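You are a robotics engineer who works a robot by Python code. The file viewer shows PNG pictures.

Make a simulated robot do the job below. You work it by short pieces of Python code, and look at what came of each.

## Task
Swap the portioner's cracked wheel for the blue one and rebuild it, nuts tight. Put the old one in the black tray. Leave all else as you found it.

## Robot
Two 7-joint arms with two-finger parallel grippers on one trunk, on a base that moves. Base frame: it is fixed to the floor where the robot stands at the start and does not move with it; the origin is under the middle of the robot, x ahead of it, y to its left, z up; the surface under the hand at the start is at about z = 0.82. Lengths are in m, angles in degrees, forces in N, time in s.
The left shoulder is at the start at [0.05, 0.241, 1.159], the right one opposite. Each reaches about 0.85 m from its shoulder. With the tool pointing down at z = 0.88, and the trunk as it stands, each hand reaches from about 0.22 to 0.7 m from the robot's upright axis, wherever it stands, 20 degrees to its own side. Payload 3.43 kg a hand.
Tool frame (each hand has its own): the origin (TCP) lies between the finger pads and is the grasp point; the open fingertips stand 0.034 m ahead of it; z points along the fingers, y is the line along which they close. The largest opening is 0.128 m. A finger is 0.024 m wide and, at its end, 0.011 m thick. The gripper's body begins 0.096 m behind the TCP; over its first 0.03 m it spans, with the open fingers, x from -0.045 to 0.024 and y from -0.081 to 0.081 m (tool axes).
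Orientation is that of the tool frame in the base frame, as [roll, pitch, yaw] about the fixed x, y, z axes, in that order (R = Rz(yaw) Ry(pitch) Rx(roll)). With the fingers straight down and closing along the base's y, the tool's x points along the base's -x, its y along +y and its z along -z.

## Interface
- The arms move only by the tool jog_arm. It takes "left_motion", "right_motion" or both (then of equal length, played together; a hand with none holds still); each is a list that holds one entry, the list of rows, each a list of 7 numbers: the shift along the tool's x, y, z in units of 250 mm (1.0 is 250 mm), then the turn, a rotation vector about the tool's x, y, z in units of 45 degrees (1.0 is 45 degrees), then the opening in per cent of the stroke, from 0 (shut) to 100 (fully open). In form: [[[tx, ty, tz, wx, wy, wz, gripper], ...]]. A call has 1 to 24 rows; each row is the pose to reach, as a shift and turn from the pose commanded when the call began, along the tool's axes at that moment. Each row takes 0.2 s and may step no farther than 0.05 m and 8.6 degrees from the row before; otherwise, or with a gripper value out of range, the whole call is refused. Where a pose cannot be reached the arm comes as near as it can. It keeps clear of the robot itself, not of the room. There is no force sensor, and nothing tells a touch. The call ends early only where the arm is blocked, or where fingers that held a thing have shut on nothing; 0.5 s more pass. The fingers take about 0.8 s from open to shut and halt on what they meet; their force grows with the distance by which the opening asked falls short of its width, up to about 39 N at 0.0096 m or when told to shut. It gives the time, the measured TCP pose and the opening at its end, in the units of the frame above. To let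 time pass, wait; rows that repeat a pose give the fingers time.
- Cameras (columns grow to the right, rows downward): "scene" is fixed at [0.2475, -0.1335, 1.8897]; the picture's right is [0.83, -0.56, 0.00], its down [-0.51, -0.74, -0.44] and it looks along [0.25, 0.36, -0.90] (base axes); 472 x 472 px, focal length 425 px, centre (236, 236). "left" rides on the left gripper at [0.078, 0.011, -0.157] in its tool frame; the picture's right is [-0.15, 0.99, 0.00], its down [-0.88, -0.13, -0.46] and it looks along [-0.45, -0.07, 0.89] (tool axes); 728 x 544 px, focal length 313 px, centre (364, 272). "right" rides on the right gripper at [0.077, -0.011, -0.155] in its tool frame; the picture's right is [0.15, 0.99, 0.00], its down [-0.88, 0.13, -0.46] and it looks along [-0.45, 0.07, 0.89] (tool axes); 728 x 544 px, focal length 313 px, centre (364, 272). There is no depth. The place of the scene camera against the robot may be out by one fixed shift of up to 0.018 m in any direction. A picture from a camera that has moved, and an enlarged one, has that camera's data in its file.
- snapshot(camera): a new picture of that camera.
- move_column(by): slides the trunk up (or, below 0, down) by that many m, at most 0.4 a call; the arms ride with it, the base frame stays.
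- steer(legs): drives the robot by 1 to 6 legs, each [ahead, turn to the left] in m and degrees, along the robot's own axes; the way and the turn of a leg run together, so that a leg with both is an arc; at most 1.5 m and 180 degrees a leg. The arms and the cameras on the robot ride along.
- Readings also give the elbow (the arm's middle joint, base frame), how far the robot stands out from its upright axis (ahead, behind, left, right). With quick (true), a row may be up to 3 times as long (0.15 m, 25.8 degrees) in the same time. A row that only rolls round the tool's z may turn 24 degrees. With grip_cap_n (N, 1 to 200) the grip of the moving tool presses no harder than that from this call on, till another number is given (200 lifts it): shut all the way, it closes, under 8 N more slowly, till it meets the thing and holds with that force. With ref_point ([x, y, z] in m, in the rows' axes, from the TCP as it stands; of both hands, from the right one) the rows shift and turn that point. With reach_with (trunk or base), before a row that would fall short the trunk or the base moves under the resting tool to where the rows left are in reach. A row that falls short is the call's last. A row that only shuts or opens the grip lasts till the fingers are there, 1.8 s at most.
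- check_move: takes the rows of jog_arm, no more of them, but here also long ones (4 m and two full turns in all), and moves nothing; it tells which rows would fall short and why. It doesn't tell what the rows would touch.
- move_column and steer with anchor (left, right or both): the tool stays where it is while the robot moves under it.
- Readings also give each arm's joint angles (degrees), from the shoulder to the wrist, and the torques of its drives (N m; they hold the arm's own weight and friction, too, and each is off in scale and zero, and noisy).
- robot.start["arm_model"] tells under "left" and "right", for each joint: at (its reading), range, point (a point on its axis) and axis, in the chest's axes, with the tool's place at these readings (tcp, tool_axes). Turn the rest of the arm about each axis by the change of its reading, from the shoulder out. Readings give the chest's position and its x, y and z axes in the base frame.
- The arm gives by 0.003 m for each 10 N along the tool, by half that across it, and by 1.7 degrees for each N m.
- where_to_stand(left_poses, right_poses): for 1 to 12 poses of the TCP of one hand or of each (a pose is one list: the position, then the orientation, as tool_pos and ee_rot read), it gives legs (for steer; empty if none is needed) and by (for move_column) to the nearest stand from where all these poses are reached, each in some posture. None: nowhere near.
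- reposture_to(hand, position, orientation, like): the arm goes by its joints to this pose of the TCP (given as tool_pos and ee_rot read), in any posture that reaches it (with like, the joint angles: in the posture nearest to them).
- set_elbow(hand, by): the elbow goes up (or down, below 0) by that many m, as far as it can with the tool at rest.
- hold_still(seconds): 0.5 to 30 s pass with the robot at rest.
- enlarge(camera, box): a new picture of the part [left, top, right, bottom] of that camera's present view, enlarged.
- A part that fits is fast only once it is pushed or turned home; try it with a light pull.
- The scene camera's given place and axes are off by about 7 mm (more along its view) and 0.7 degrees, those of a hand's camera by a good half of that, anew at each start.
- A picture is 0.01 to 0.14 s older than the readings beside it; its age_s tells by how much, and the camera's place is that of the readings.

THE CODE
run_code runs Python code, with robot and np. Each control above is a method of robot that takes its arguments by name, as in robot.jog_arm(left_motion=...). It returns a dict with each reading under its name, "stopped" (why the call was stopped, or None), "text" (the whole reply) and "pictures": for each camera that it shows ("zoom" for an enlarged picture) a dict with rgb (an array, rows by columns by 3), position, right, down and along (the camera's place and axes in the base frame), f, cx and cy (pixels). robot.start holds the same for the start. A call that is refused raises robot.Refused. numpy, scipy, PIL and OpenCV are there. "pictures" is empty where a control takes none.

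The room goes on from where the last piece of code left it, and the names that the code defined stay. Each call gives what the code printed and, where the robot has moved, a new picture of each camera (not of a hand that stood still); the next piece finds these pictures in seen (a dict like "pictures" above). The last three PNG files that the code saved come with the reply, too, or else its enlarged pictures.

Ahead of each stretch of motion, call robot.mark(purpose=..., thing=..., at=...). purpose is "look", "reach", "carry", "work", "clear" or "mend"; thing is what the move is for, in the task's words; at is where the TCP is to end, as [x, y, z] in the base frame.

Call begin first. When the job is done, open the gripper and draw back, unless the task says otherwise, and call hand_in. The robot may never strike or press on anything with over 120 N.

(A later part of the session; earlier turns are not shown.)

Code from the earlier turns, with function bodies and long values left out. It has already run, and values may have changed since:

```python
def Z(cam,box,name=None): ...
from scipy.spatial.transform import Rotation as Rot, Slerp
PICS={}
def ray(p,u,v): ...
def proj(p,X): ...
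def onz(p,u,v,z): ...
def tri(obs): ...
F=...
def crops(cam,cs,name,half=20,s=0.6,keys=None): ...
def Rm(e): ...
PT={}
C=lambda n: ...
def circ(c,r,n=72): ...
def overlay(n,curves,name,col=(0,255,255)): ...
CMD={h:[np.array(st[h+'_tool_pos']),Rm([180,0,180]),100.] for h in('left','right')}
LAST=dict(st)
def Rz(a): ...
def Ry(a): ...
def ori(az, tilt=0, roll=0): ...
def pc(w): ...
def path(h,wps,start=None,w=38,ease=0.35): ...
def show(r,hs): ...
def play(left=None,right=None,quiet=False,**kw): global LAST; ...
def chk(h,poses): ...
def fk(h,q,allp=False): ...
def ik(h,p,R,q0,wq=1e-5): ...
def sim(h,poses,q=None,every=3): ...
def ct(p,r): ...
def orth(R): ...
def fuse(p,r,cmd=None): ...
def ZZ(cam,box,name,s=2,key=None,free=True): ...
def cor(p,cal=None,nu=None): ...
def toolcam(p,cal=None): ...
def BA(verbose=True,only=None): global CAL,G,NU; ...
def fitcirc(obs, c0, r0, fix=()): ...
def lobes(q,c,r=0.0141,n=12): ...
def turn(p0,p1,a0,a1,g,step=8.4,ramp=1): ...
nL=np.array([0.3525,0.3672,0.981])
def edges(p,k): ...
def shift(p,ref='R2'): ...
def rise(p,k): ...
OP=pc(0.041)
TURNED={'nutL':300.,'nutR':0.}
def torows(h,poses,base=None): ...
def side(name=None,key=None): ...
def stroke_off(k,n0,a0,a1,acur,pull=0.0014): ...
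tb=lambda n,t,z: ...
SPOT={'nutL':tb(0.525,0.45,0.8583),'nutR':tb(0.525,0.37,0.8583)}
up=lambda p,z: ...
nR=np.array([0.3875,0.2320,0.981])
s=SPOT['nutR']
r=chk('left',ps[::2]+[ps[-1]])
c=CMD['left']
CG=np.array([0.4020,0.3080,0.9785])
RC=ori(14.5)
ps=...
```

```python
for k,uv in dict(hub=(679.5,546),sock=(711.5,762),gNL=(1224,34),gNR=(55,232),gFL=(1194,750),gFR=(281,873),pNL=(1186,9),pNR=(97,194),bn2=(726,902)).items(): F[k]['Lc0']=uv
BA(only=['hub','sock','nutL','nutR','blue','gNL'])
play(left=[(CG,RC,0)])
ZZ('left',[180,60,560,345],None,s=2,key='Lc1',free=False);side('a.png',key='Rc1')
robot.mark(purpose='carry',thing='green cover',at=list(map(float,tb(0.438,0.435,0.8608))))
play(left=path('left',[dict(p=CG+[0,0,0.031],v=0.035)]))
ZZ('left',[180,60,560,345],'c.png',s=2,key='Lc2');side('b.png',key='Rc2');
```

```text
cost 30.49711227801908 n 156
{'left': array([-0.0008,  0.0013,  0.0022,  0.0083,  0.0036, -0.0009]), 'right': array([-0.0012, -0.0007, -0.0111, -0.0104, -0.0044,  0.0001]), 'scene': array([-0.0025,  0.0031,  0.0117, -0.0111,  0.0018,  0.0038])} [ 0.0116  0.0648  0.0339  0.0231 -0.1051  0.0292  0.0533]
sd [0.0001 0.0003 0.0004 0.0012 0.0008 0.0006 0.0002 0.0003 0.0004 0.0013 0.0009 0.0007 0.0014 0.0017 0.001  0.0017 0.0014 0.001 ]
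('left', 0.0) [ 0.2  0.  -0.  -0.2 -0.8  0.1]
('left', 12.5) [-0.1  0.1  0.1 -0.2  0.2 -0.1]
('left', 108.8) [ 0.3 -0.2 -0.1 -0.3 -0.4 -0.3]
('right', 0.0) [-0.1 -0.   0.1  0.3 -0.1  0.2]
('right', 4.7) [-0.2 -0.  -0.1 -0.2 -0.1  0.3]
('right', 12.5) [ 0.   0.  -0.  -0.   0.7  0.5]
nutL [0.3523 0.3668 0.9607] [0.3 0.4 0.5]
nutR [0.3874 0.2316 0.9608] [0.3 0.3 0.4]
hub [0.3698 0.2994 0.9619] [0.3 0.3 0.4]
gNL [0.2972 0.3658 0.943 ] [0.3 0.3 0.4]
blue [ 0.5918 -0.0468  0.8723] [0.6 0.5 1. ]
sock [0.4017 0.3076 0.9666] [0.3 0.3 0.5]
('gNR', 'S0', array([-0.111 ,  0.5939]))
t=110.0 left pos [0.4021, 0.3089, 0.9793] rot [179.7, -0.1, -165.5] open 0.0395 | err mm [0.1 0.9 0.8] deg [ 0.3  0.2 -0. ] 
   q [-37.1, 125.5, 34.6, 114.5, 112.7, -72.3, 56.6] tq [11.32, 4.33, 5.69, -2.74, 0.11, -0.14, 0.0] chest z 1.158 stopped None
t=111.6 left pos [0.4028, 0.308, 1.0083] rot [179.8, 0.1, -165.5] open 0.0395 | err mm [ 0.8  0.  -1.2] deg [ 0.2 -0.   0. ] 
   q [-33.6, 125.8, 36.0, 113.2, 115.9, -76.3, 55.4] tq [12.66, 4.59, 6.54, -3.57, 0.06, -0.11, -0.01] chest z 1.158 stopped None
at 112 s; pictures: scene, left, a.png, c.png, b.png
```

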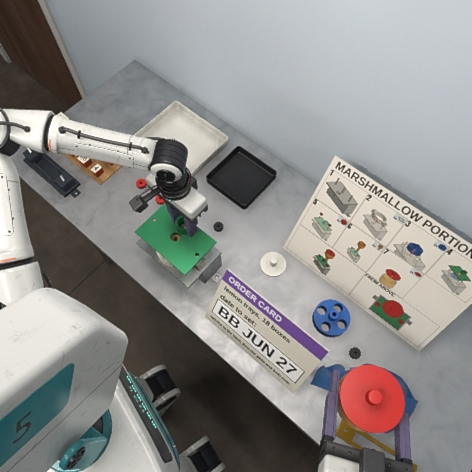

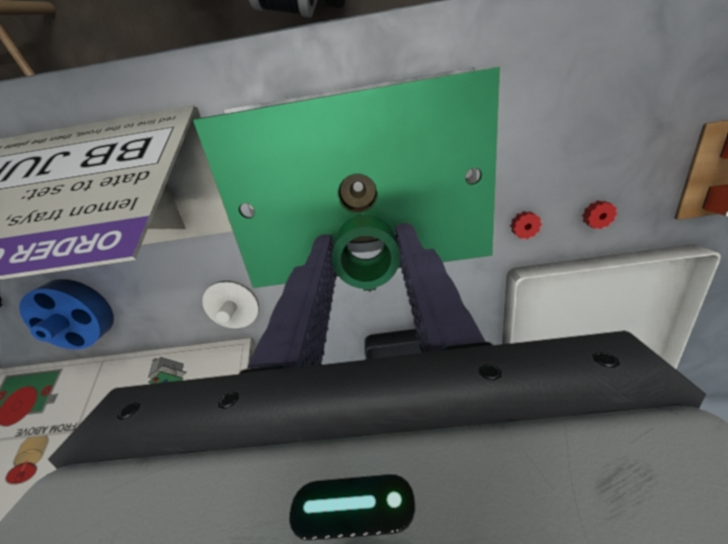

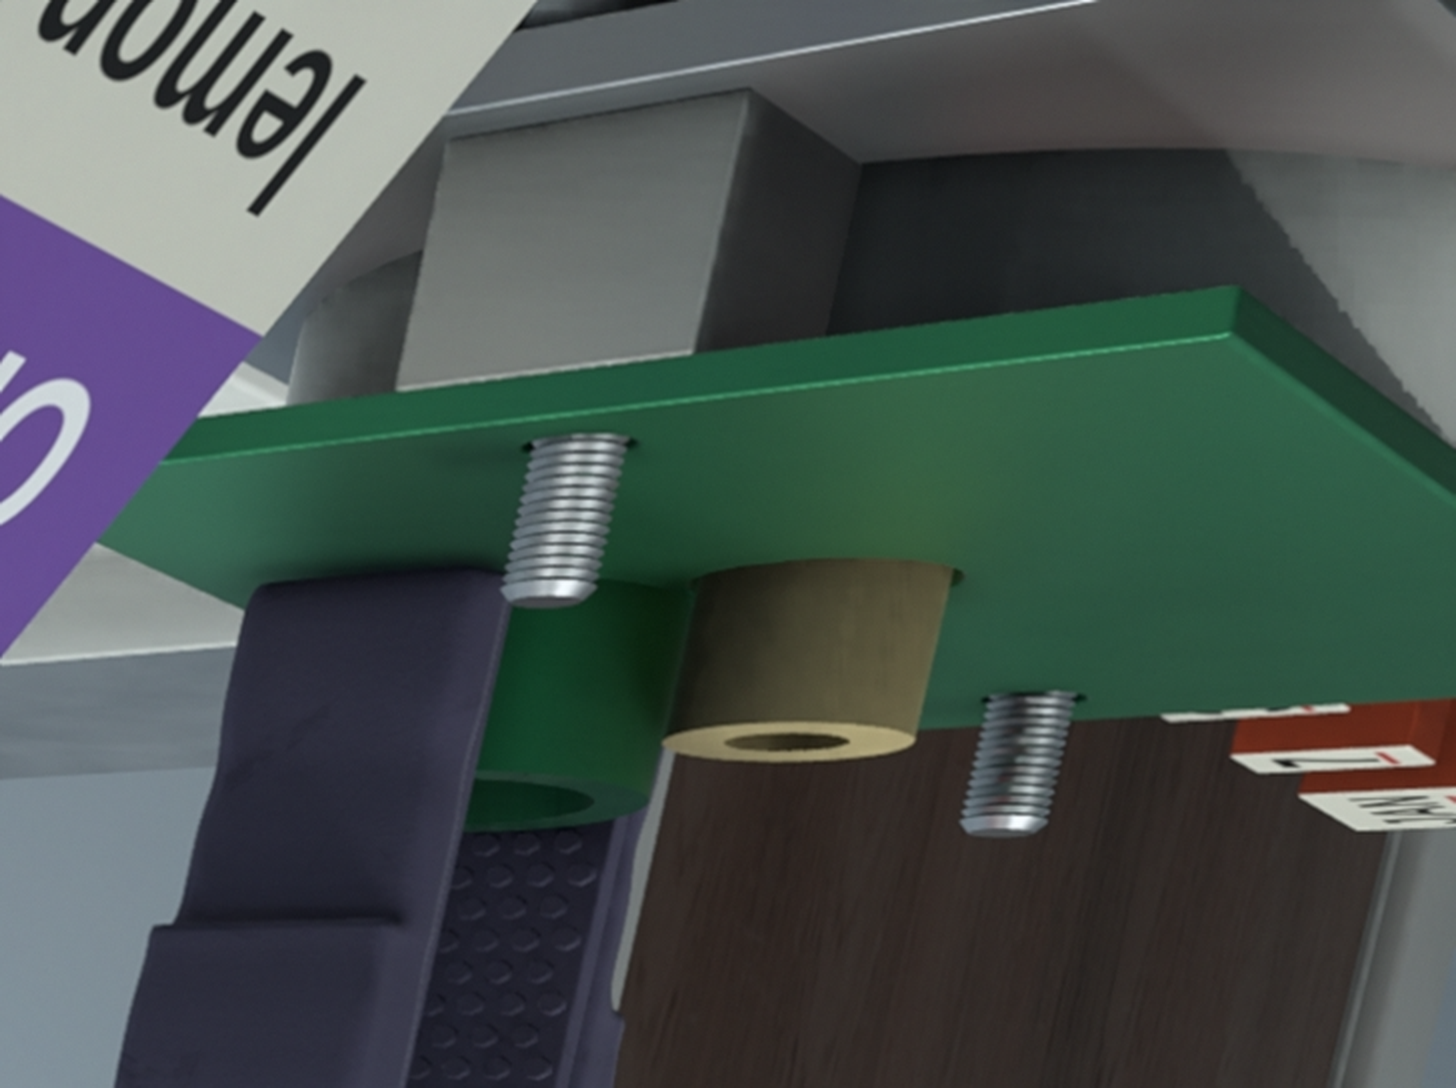

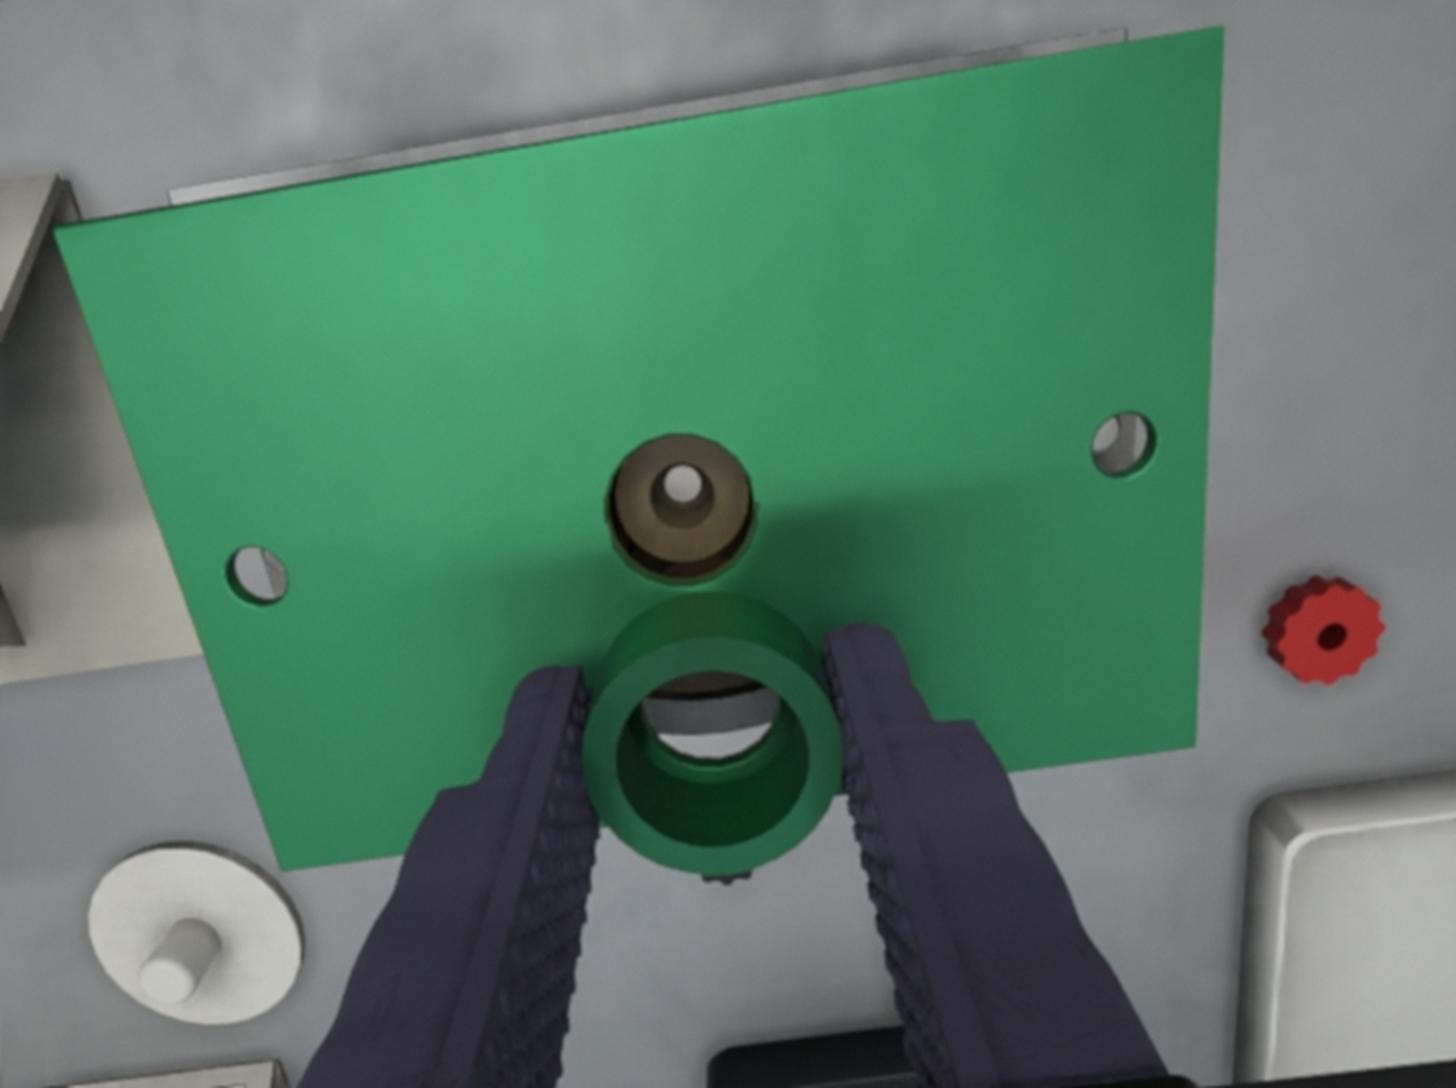

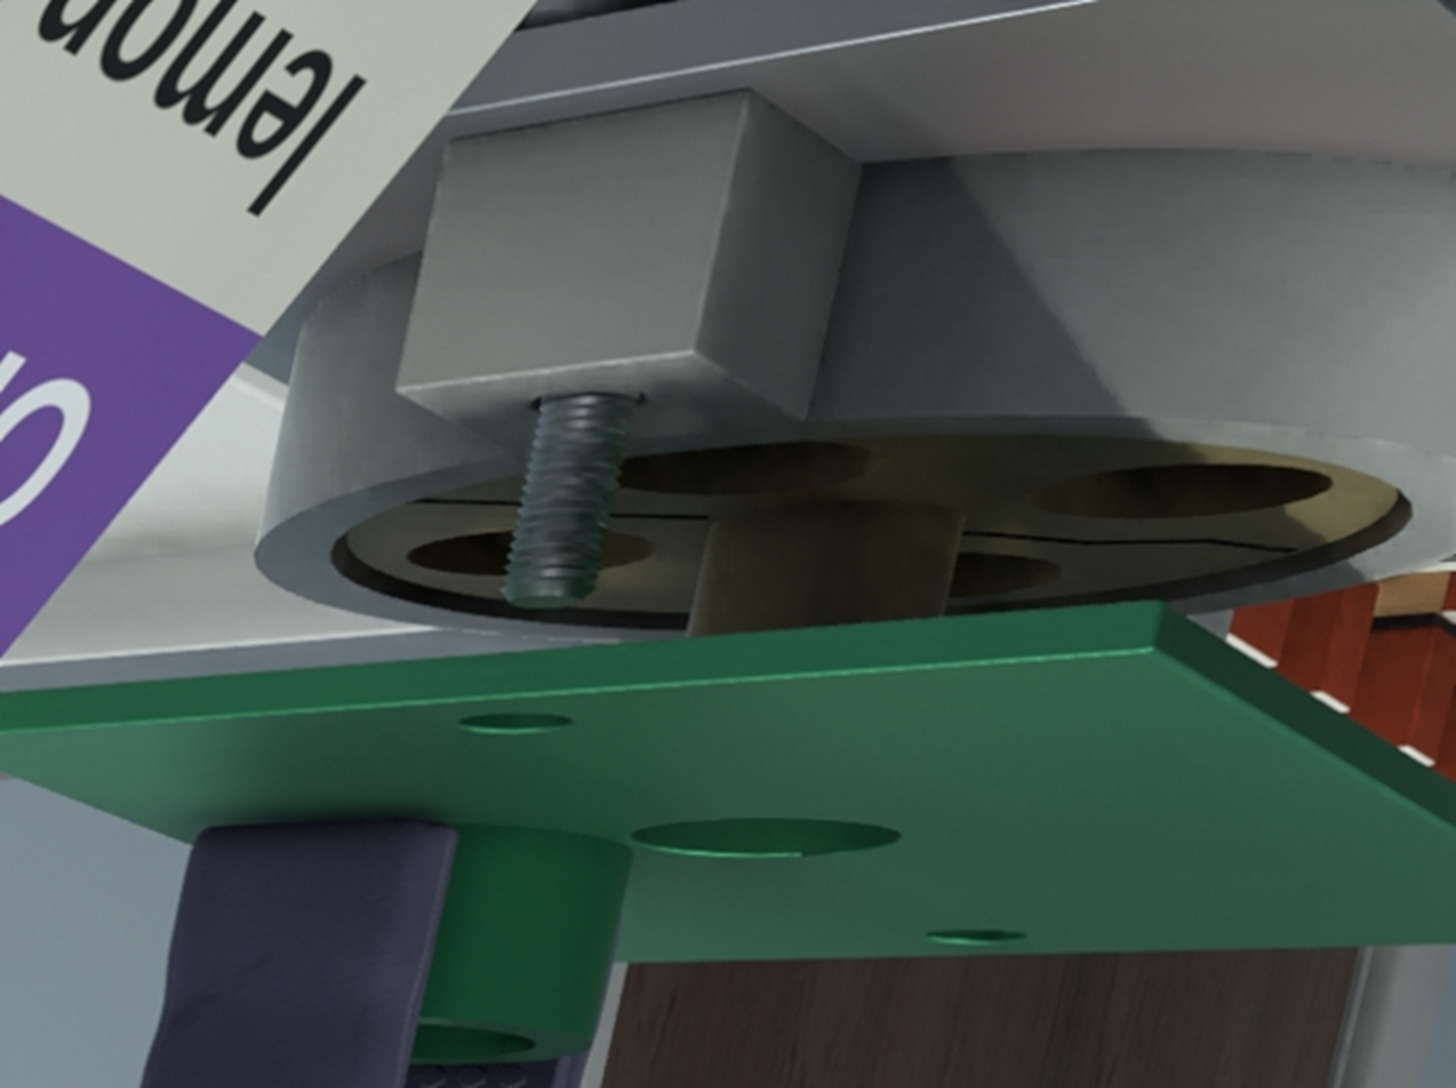

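```python
CS=tb(0.438,0.432,0.8606)
ps=path('left',[dict(p=up(CG,1.028),v=0.1,b=0.015),dict(p=up(CS,1.025),b=0.045),dict(p=up(CS,0.89),v=0.17),dict(p=up(CS,0.868),v=0.08),dict(p=CS,v=0.025)])
r=chk('left',ps[:24]);assert 'every row' in r['text']
play(left=ps)
ZZ('left',[180,60,560,345],'c.png',s=2,key='Lc3');side('b.png',key='Rw0');ZZ('scene',[130,200,220,290],'a.png',key='S3')
def hubpose(xy,ztop,az,tilt=10):
    R=ori(az,tilt);return np.array([xy[0],xy[1],ztop-0.0115])-R[:,2]*0.023,R
AX=np.array([0.3700,0.2996]);BT=np.array([0.646,0.420]);BW=PT['blue'][:2].copy()
seq=[hubpose(CS,1.0,14.5),hubpose(AX,1.02,14.5),hubpose(AX,0.962,14.5),hubpose(AX,1.03,14.5),hubpose(BT,0.95,14.5),hubpose(BT,0.875,14.5),hubpose(BT,0.95,14.5),hubpose([0.58,0.2],1.06,-5),hubpose(BW,1.0,-25),hubpose(BW,0.8723,-25)]
seq=[(p,R,30) for p,R in seq];sim('left',seq,every=1);chk('left',seq);
```

```text
every row is in reach
t=114.8 left pos [0.316, 0.5286, 0.8599] rot [179.7, 0.0, -165.5] open 0.0395 | err mm [ 0.4  0.5 -0.7] deg [0.3 0.1 0. ] 
   q [-30.5, 70.4, 33.3, 106.8, 74.0, -96.1, 20.0] tq [6.18, 8.27, 6.87, 2.29, 0.0, -0.03, 0.05] chest z 1.1595 stopped None
0 [0.312 0.527 1.011] [ -26.   71.   58.  114.   81. -115.   22.] 0.0 elbow [0.02 0.54 1.08]
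1 [0.366 0.299 1.031] [-42. 111.  60. 129. 102. -89.  70.] 0.0 elbow [0.14 0.53 1.25]
2 [0.366 0.299 0.973] [-49. 109.  55. 132.  93. -82.  72.] 0.0 elbow [0.15 0.53 1.23]
3 [0.366 0.299 1.041] [-41. 111.  61. 128. 104. -90.  70.] 0.0 elbow [0.14 0.52 1.25]
4 [0.642 0.419 0.961] [-66. 147.  36.  49. 129. -66.  17.] 0.0061 elbow [0.3  0.4  1.25]
5 [0.642 0.419 0.886] [-66. 147.  25.  59. 135. -50.  18.] 0.0252 elbow [0.3  0.4  1.25]
6 [0.642 0.419 0.961] [-66. 147.  36.  49. 129. -66.  17.] 0.0061 elbow [0.3  0.4  1.25]
7 [0.576 0.2   1.071] [-66. 147.  78.  77. 103. -88.  37.] 0.0037 elbow [0.3  0.39 1.27]
8 [ 0.588 -0.045  1.011] [-66. 147.  73. 100. 102. -59.  39.] 0.1538 elbow [0.3  0.39 1.26]
9 [ 0.588 -0.045  0.883] [-66. 147.  58. 105.  97. -44.  42.] 0.1786 elbow [0.3  0.4  1.26]
left hand would fall short: row 5, 6, 7, 8, 9, 10 (row 5: joint 1, 2 at its end (1 is at the shoulder); short by 0.007 m and 0.0 degrees; another posture of the arm reaches the last pose; with reach_with the robot looks for a place from which the rows are in reach)
at 115 s; pictures: scene, left, c.png, b.png, a.png
```

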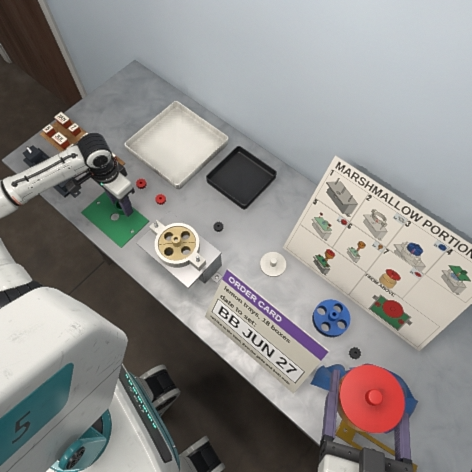

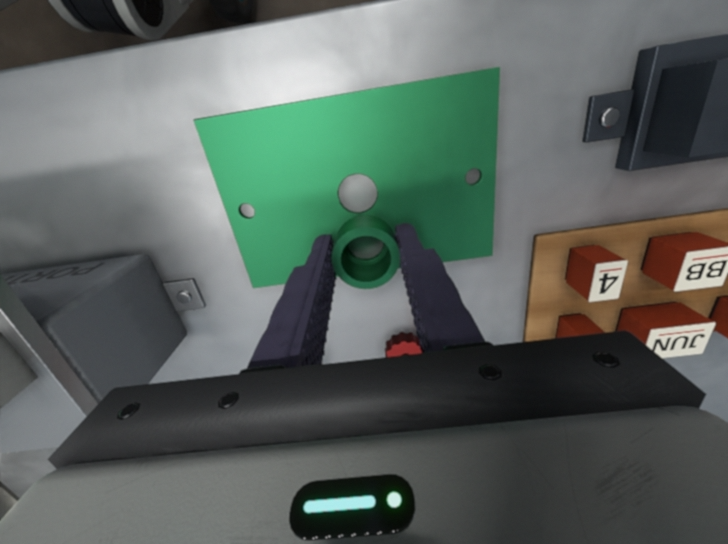

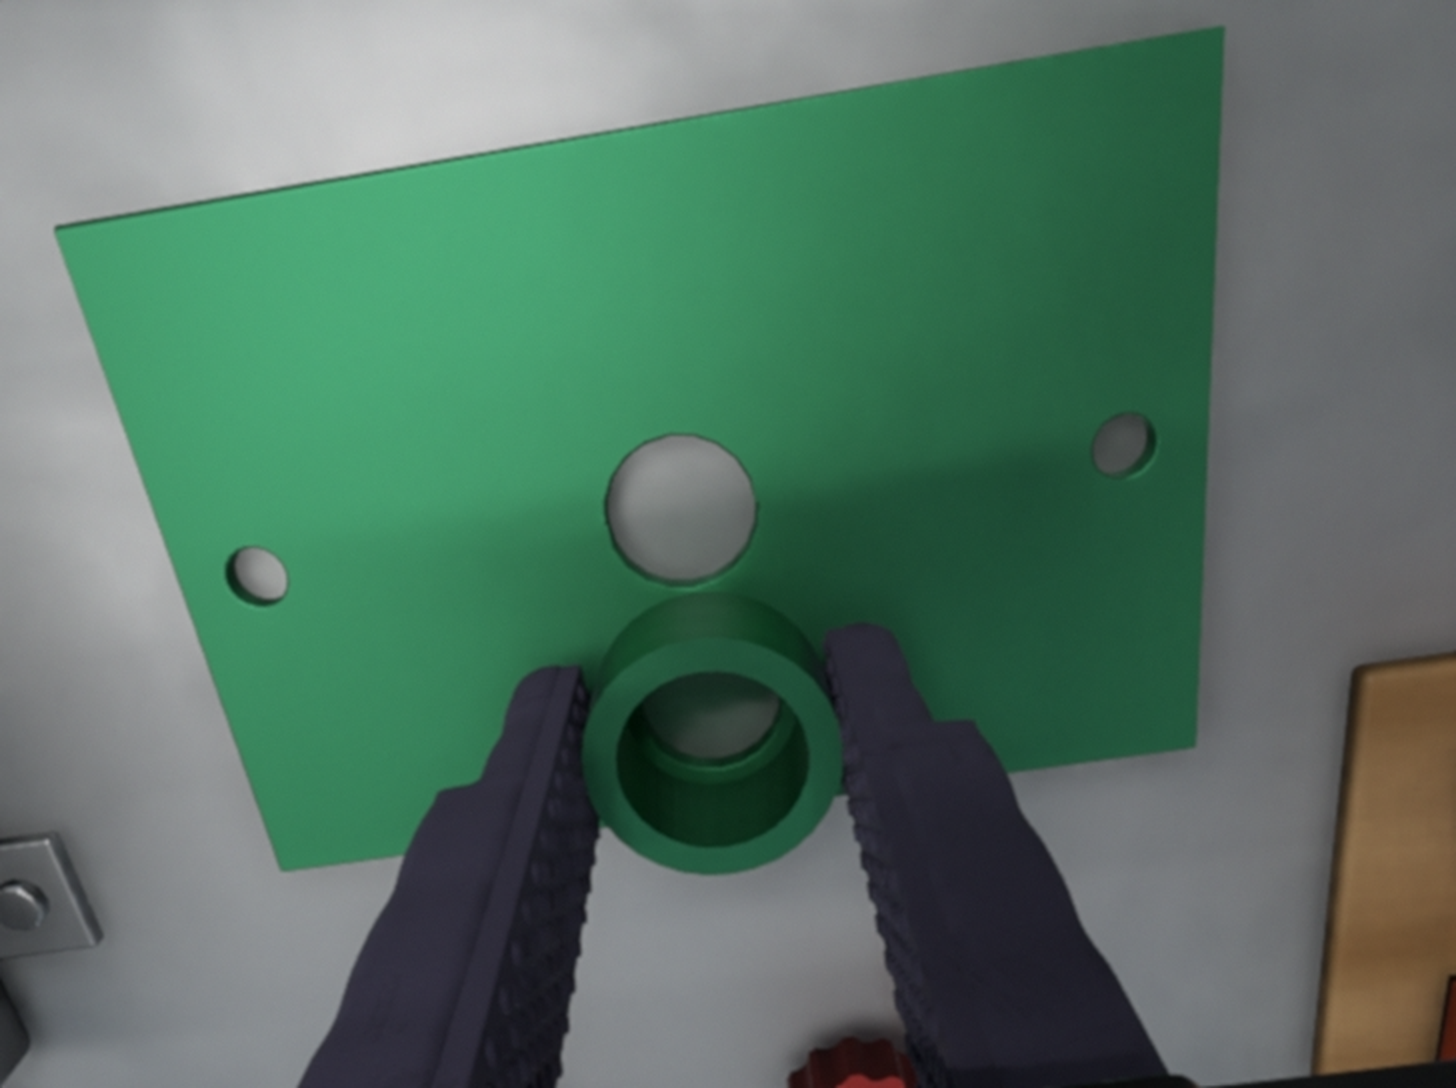

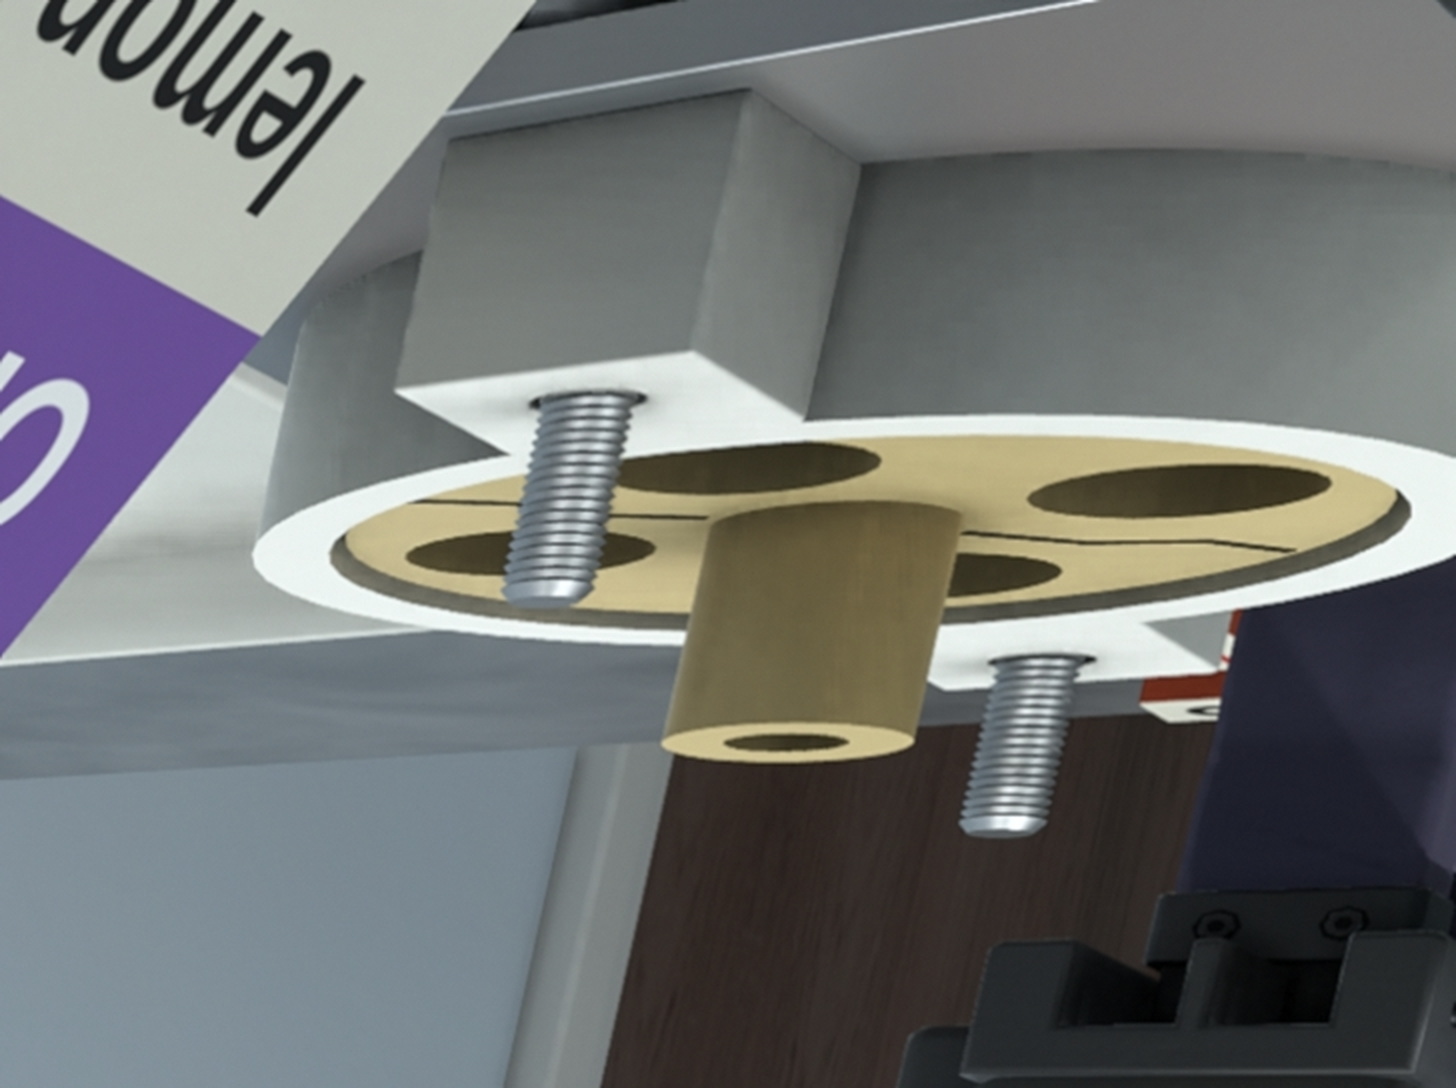

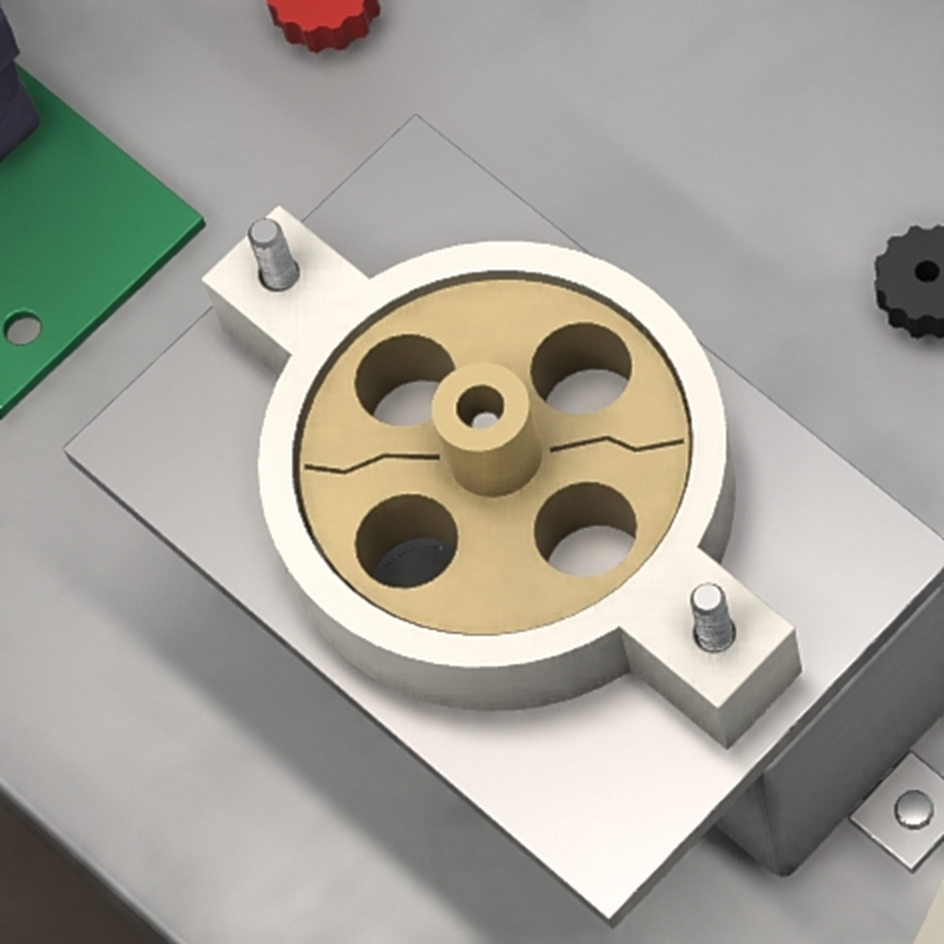

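```python
def simq(h,poses,q):
    out=[]
    for p,R,g in poses:
        q,e=ik(h,p,R,np.array(q,float));out.append((q,e))
    return out
def W(pr,**k): return dict(p=pr[0],R=pr[1],**k)
A0=hubpose(AX,1.055,14.5)
legs=[('hub',[W(hubpose(AX,0.962,14.5))]),('tray',[W(hubpose(AX,1.03,14.5)),W(hubpose(BT,0.96,14.5)),W(hubpose(BT,0.875,14.5))]),
('blue',[W(hubpose(BT,0.95,14.5)),W(hubpose([0.59,0.2],1.0,-5)),W(hubpose(BW,0.98,-25)),W(hubpose(BW,0.8723,-25))]),
('axle',[W(hubpose(BW,1.06,-25)),W(hubpose(AX,1.06,-25)),W(hubpose(AX,0.962,-25))]),
('cover',[W(hubpose(AX,1.02,-25)),dict(p=up(CS,1.02),R=RC),dict(p=CS)]),
('coveron',[dict(p=up(CS,1.02)),dict(p=up(CG,1.02)),dict(p=CG)]),
('nutRspot',[dict(p=up(CG,1.02)),dict(p=up(SPOT['nutR'],1.02),R=ori(33.3)),dict(p=SPOT['nutR'])]),
('nR',[dict(p=up(SPOT['nutR'],1.02)),dict(p=up(nR,1.02),R=ori(93.3)),dict(p=nR)]),
('nutLspot',[dict(p=up(nR,1.02)),dict(p=up(SPOT['nutL'],1.0),R=ori(-26.7)),dict(p=SPOT['nutL'])]),
('nL',[dict(p=up(SPOT['nutL'],1.0)),dict(p=up(nL,1.02),R=ori(93.3)),dict(p=nL)])]
for q0 in([100,65,-100,125,90,-105,75],[130,65,-125,125,100,-95,70]):
    q,e=ik('left',*A0,np.array(q0,float));print('start',np.round(q),round(e,4));cur=[*A0,30]
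    for n,w in legs:
        ps=path('left',w,start=cur);o=simq('left',ps,q);q=o[-1][0];cur=list(ps[-1])
        Q=np.array([x[0] for x in o])
        print(' ',n,np.round(q),'maxerr',round(max(x[1] for x in o),4),'maxstep',np.round(np.abs(np.diff(Q,axis=0)).max()),'q6min',np.round(Q[:,5].min()),'elbow',np.round(fk('left',q,True)[2][3],2))
```

```text
start [ 113.   70.  -86.  126.  102. -103.   71.] 0.0
  hub [103.  74. -93. 132.  89. -91.  73.] maxerr 0.0 maxstep 5.0 q6min -102.0 elbow [0.15 0.53 1.18]
  tray [ 87.  39. -94.  45.  89. -75.  21.] maxerr 0.0 maxstep 15.0 q6min -100.0 elbow [0.3  0.42 1.15]
  blue [ 88.  -4. -96.  50.  87. -76.  29.] maxerr 0.0 maxstep 8.0 q6min -88.0 elbow [0.36 0.2  1.14]
  axle [ 97.  79. -88. 130.  93. -87.  27.] maxerr 0.0 maxstep 18.0 q6min -101.0 elbow [0.13 0.54 1.17]
  cover [  91.   99. -102.  107.   87.  -79.   23.] maxerr 0.0 maxstep 7.0 q6min -108.0 elbow [0.02 0.55 1.15]
  coveron [ 97.  67. -88. 115.  96. -97.  63.] maxerr 0.0 maxstep 8.0 q6min -109.0 elbow [0.19 0.52 1.18]
  nutRspot [ 86.  80. -97.  94.  89. -79.  47.] maxerr 0.0 maxstep 6.0 q6min -105.0 elbow [0.12 0.54 1.15]
  nR [100.  57. -90. 119.  99. -95. 156.] maxerr 0.0 maxstep 14.0 q6min -105.0 elbow [0.23 0.49 1.19]
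  nutLspot [ 86.  84. -97.  84.  91. -79. -27.] maxerr 0.0 maxstep 12.0 q6min -103.0 elbow [0.1  0.55 1.15]
  nL [ 99.  82. -88. 122.  97. -99. 134.] maxerr 0.0 maxstep 10.0 q6min -105.0 elbow [0.11 0.54 1.17]
start [ 139.   68. -116.  126.  107.  -93.   69.] 0.0
  hub [ 130.   71. -123.  132.   93.  -82.   73.] maxerr 0.0 maxstep 5.0 q6min -93.0 elbow [0.15 0.53 1.22]
  tray [  96.   37. -117.   45.  107.  -68.   20.] maxerr 0.0 maxstep 15.0 q6min -90.0 elbow [0.31 0.41 1.18]
  blue [  95.   -6. -112.   50.  104.  -68.   29.] maxerr 0.0 maxstep 8.0 q6min -77.0 elbow [0.36 0.19 1.18]
  axle [ 122.   78. -115.  130.   95.  -82.   26.] maxerr 0.0 maxstep 18.0 q6min -93.0 elbow [0.13 0.54 1.2 ]
  cover [ 119.  101. -126.  107.   83.  -85.   22.] maxerr 0.0 maxstep 7.0 q6min -111.0 elbow [0.02 0.55 1.13]
  coveron [ 118.   65. -112.  115.  102.  -88.   62.] maxerr 0.0 maxstep 7.0 q6min -112.0 elbow [0.18 0.51 1.22]
  nutRspot [ 107.   78. -122.   94.   93.  -75.   47.] maxerr 0.0 maxstep 6.0 q6min -100.0 elbow [0.13 0.54 1.17]
  nR [ 120.   54. -114.  119.  105.  -83.  154.] maxerr 0.0 maxstep 14.0 q6min -100.0 elbow [0.22 0.48 1.25]
  nutLspot [ 108.   83. -123.   84.   94.  -76.  -27.] maxerr 0.0 maxstep 12.0 q6min -101.0 elbow [0.1  0.55 1.17]
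  nL [ 123.   81. -114.  122.   99.  -95.  133.] maxerr 0.0 maxstep 10.0 q6min -102.0 elbow [0.11 0.54 1.19]
at 115 s; pictures: none, as the robot has not moved
```

```python
c=CMD['left']
robot.mark(purpose='clear',thing='green cover',at=[0.33,0.49,1.04])
play(left=[(c[0],c[1],pc(0.055))])
ZZ('left',[180,60,560,345],'c.png',s=2,key='Lc4')
ps=path('left',[dict(p=up(CS,0.9),v=0.12,b=0.012),dict(p=[0.33,0.49,1.04],g=pc(0.042))])
r=chk('left',ps);assert 'every row' in r['text']
play(left=ps)
qB,e=ik('left',*A0,np.array([115,68,-105,125,100,-100,70.]));print(qB,e)
qa=np.array(LAST['left_joint angles'])
for s_ in np.linspace(0,1,9):
    P,R=fk('left',qa+(qB-qa)*s_);print(np.round(P,3),np.round(R[:,2],2))
```

```text
t=115.7 left pos [0.3161, 0.5285, 0.8599] rot [179.7, 0.0, -165.5] open 0.0555 | err mm [ 0.5  0.4 -0.7] deg [0.3 0.1 0. ] 
   q [-30.4, 70.4, 33.2, 106.8, 74.0, -96.1, 20.0] tq [4.71, 7.92, 6.38, 2.31, -0.01, -0.03, 0.02] chest z 1.1595 stopped None
every row is in reach
t=117.9 left pos [0.3298, 0.4898, 1.0396] rot [179.9, 0.0, -165.6] open 0.0415 | err mm [-0.2 -0.2 -0.4] deg [ 0.1  0.  -0.1] 
   q [-18.6, 86.9, 42.9, 107.8, 94.8, -114.0, 31.6] tq [6.51, 8.62, 6.05, -0.39, 0.06, 0.07, 0.06] chest z 1.1595 stopped None
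[123.153   69.8311 -97.169  125.87   103.8944 -99.3873  70.6059] 2.2372553545164372e-07
[0.33  0.49  1.039] [-0.  0. -1.]
[0.338 0.466 1.03 ] [ 0.03 -0.05 -1.  ]
[0.348 0.436 1.025] [ 0.06 -0.1  -0.99]
[0.36  0.402 1.026] [ 0.08 -0.13 -0.99]
[0.369 0.367 1.031] [ 0.09 -0.15 -0.98]
[0.374 0.336 1.039] [ 0.11 -0.14 -0.98]
[0.375 0.313 1.048] [ 0.12 -0.1  -0.99]
[0.372 0.3   1.057] [ 0.15 -0.04 -0.99]
[0.366 0.299 1.066] [ 0.17  0.04 -0.98]
at 118 s; pictures: scene, left, c.png
```

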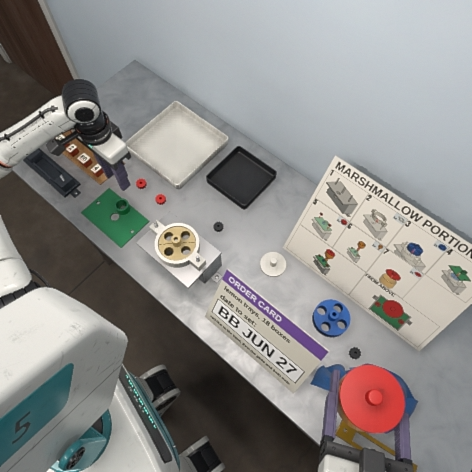

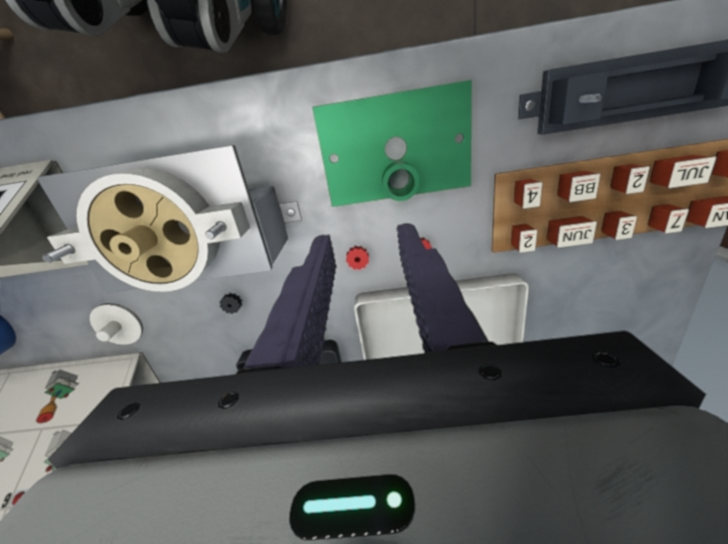

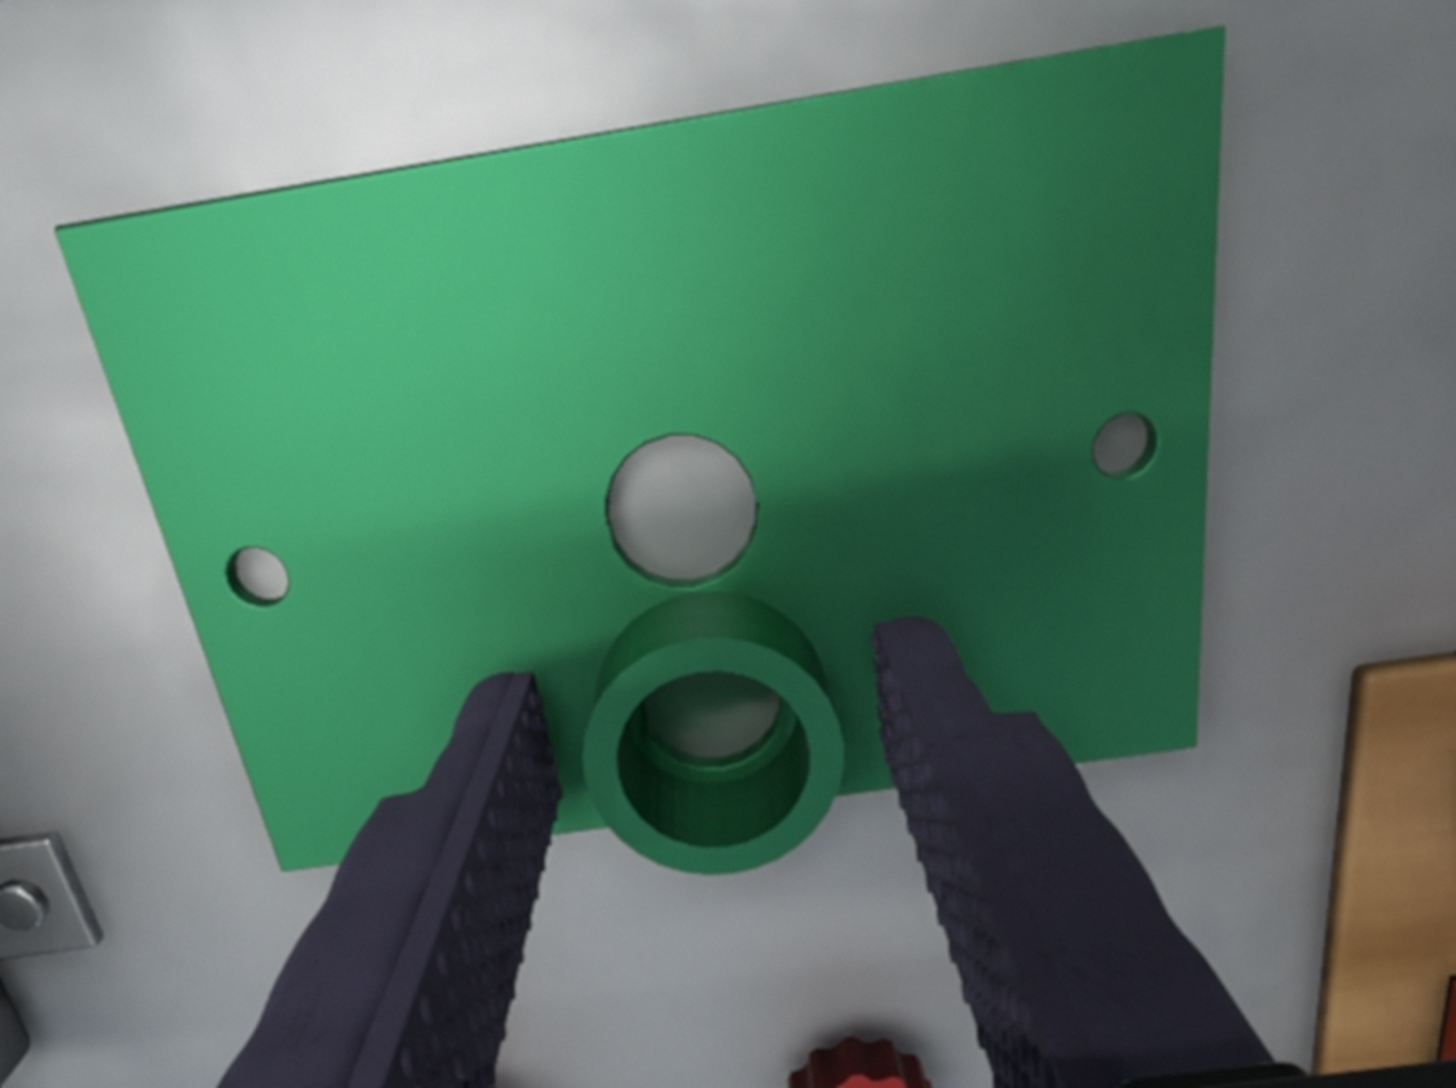

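```python
HB=hubpose(AX,0.962,14.5)
robot.mark(purpose='reach',thing='cracked wheel',at=list(map(float,HB[0])))
LAST=robot.reposture_to(hand='left',position=list(map(float,A0[0])),orientation=list(map(float,Rot.from_matrix(A0[1]).as_euler('xyz',degrees=True))),like=list(map(float,qB)))
CMD['left']=[A0[0],A0[1],pc(0.042)];show(LAST,['left','right'])
ZZ('left',[180,60,560,345],'c.png',s=2,key='Lw1')
seq=[hubpose(AX,0.962,14.5),hubpose(AX,1.03,14.5),hubpose(BT,0.95,14.5),hubpose(BT,0.875,14.5),hubpose(BT,0.95,14.5),hubpose([0.59,0.2],1.0,-5),hubpose(BW,0.98,-25),hubpose(BW,0.8723,-25)]
chk('left',[(p,R,30) for p,R in seq]);
```

```text
t=122.8 left pos [0.3655, 0.2979, 1.0659] rot [180.0, 10.0, -165.6] open 0.0415 | err mm [-0.6 -0.7 -0.3] deg [-0.   0.  -0.1] 
   q [117.8, 70.0, -91.1, 125.9, 103.1, -101.1, 71.0] tq [9.31, -2.79, 5.84, -2.28, -0.15, 0.03, 0.02] chest z 1.1592 stopped None
t=122.8 right pos [0.459, -0.2092, 1.1105] rot [179.8, 68.0, -140.2] open 0.0991 | err mm [-1.   0.8  0.5] deg [ 0.   0.2 -0.1] 
   q [105.1, 89.7, -95.9, 135.3, -94.5, 29.0, -167.9] tq [5.37, -2.72, 6.12, -1.31, -0.13, -1.1, 0.07] chest z 1.1592 stopped None
every row is in reach
at 123 s; pictures: scene, left, c.png
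```

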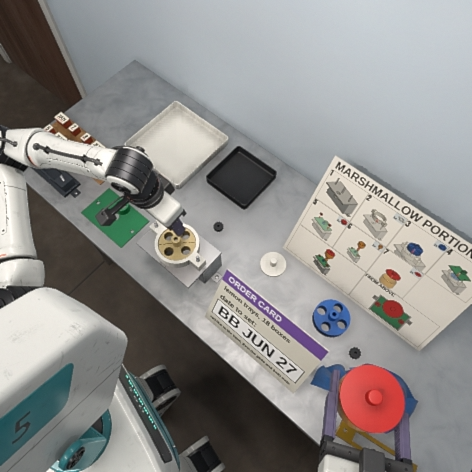

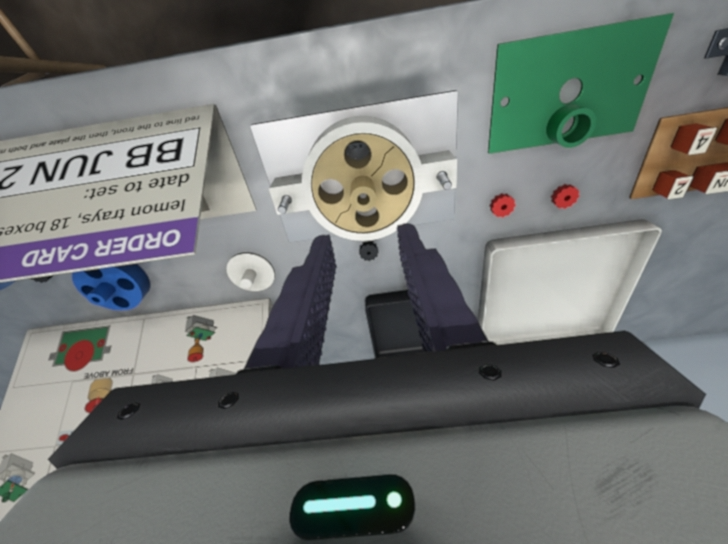

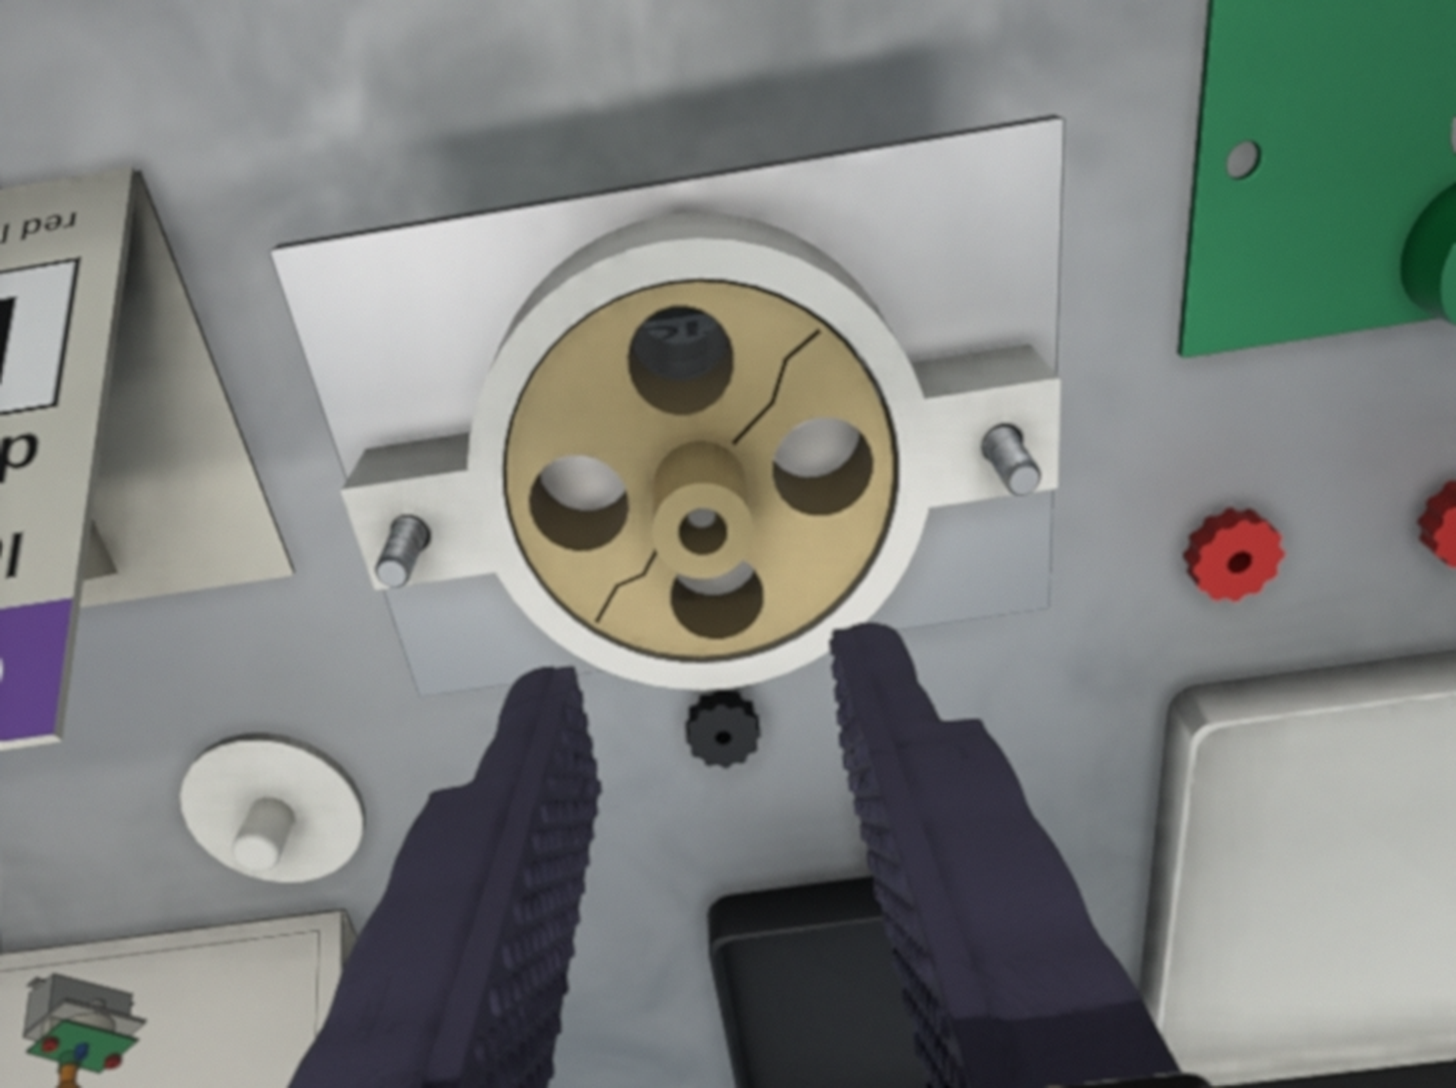

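```python
for k,uv in dict(hub=(702.5,530.5),pNL=(1062,119),pNR=(272,251),pFL=(1049,605),pFR=(421,695),bn2=(723,737),pad=(256,851)).items(): F[k]['Lw1']=uv
F['axle']=dict(Lc0=(679.5,530),L2=(1042,323),Lc2=(682.5,483))
BA(only=['hub','sock','nutL','nutR','blue','axle'])
AX=PT['hub'][:2].copy();HB=hubpose(AX,0.962,14.5)
play(left=path('left',[W(hubpose(AX,0.99,14.5),v=0.15),W(HB,v=0.07)]))
ZZ('left',[240,150,480,330],'c.png',s=2,key='Lw2');side('b.png')
print(proj(C('Lw2'),PT['hub']),proj(toolcam(PICS['Lw2']),HB[1].T@(np.array([*AX,0.962])-HB[0])))
```

```text
cost 36.08536496262293 n 173
{'left': array([-0.0008,  0.0014,  0.0021,  0.0081,  0.0035, -0.0009]), 'right': array([-0.0012, -0.0007, -0.0112, -0.0105, -0.0044,  0.0001]), 'scene': array([-0.0025,  0.0029,  0.0115, -0.0113,  0.0017,  0.0037])} [ 0.0116  0.0648  0.0338  0.0231 -0.1052  0.0292  0.0533]
sd [0.0001 0.0003 0.0004 0.0011 0.0007 0.0006 0.0002 0.0003 0.0004 0.0013 0.0008 0.0007 0.0014 0.0017 0.001  0.0016 0.0014 0.001 ]
('left', 0.0) [ 0.2  0.1 -0.1  0.2 -0.4  0.5]
('left', 12.5) [-0.2  0.2  0.   0.2  0.3  0.2]
('left', 108.8) [ 0.2 -0.1 -0.3 -0.  -0.2 -0.1]
('left', 111.6) [ 0.2  0.   0.   0.  -0.7  0. ]
('left', 122.8) [-0.1 -0.2  0.4 -1.1 -0.7 -1.4]
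('right', 0.0) [-0.1  0.   0.1  0.2  0.1  0.3]
('right', 4.7) [-0.2 -0.  -0.1 -0.3 -0.1  0.3]
('right', 12.5) [ 0.   0.  -0.  -0.1  0.8  0.5]
nutL [0.3522 0.367  0.9606] [0.3 0.3 0.4]
nutR [0.3873 0.2318 0.9607] [0.3 0.3 0.4]
hub [0.3697 0.2995 0.9618] [0.3 0.3 0.4]
blue [ 0.5918 -0.0467  0.8722] [0.6 0.5 1. ]
sock [0.4016 0.3077 0.9665] [0.3 0.3 0.5]
axle [0.3696 0.2994 0.9521] [0.3 0.3 0.8]
('gNR', 'S0', array([-0.1161,  0.591 ]))
('boardN', 'Sl', array([-0.4442,  0.4106]))
t=124.5 left pos [0.3661, 0.2982, 0.973] rot [180.0, 10.0, -165.6] open 0.0415 | err mm [ 0.3 -0.3 -0.2] deg [-0.   0.  -0.1] 
   q [109.4, 73.7, -100.7, 132.1, 89.9, -89.2, 72.4] tq [8.81, -1.4, 5.55, -0.57, -0.17, 0.16, 0.0] chest z 1.1581 stopped None
[765.1042 688.3191] [767.8252 687.2212]
at 124 s; pictures: scene, left, c.png, b.png
```

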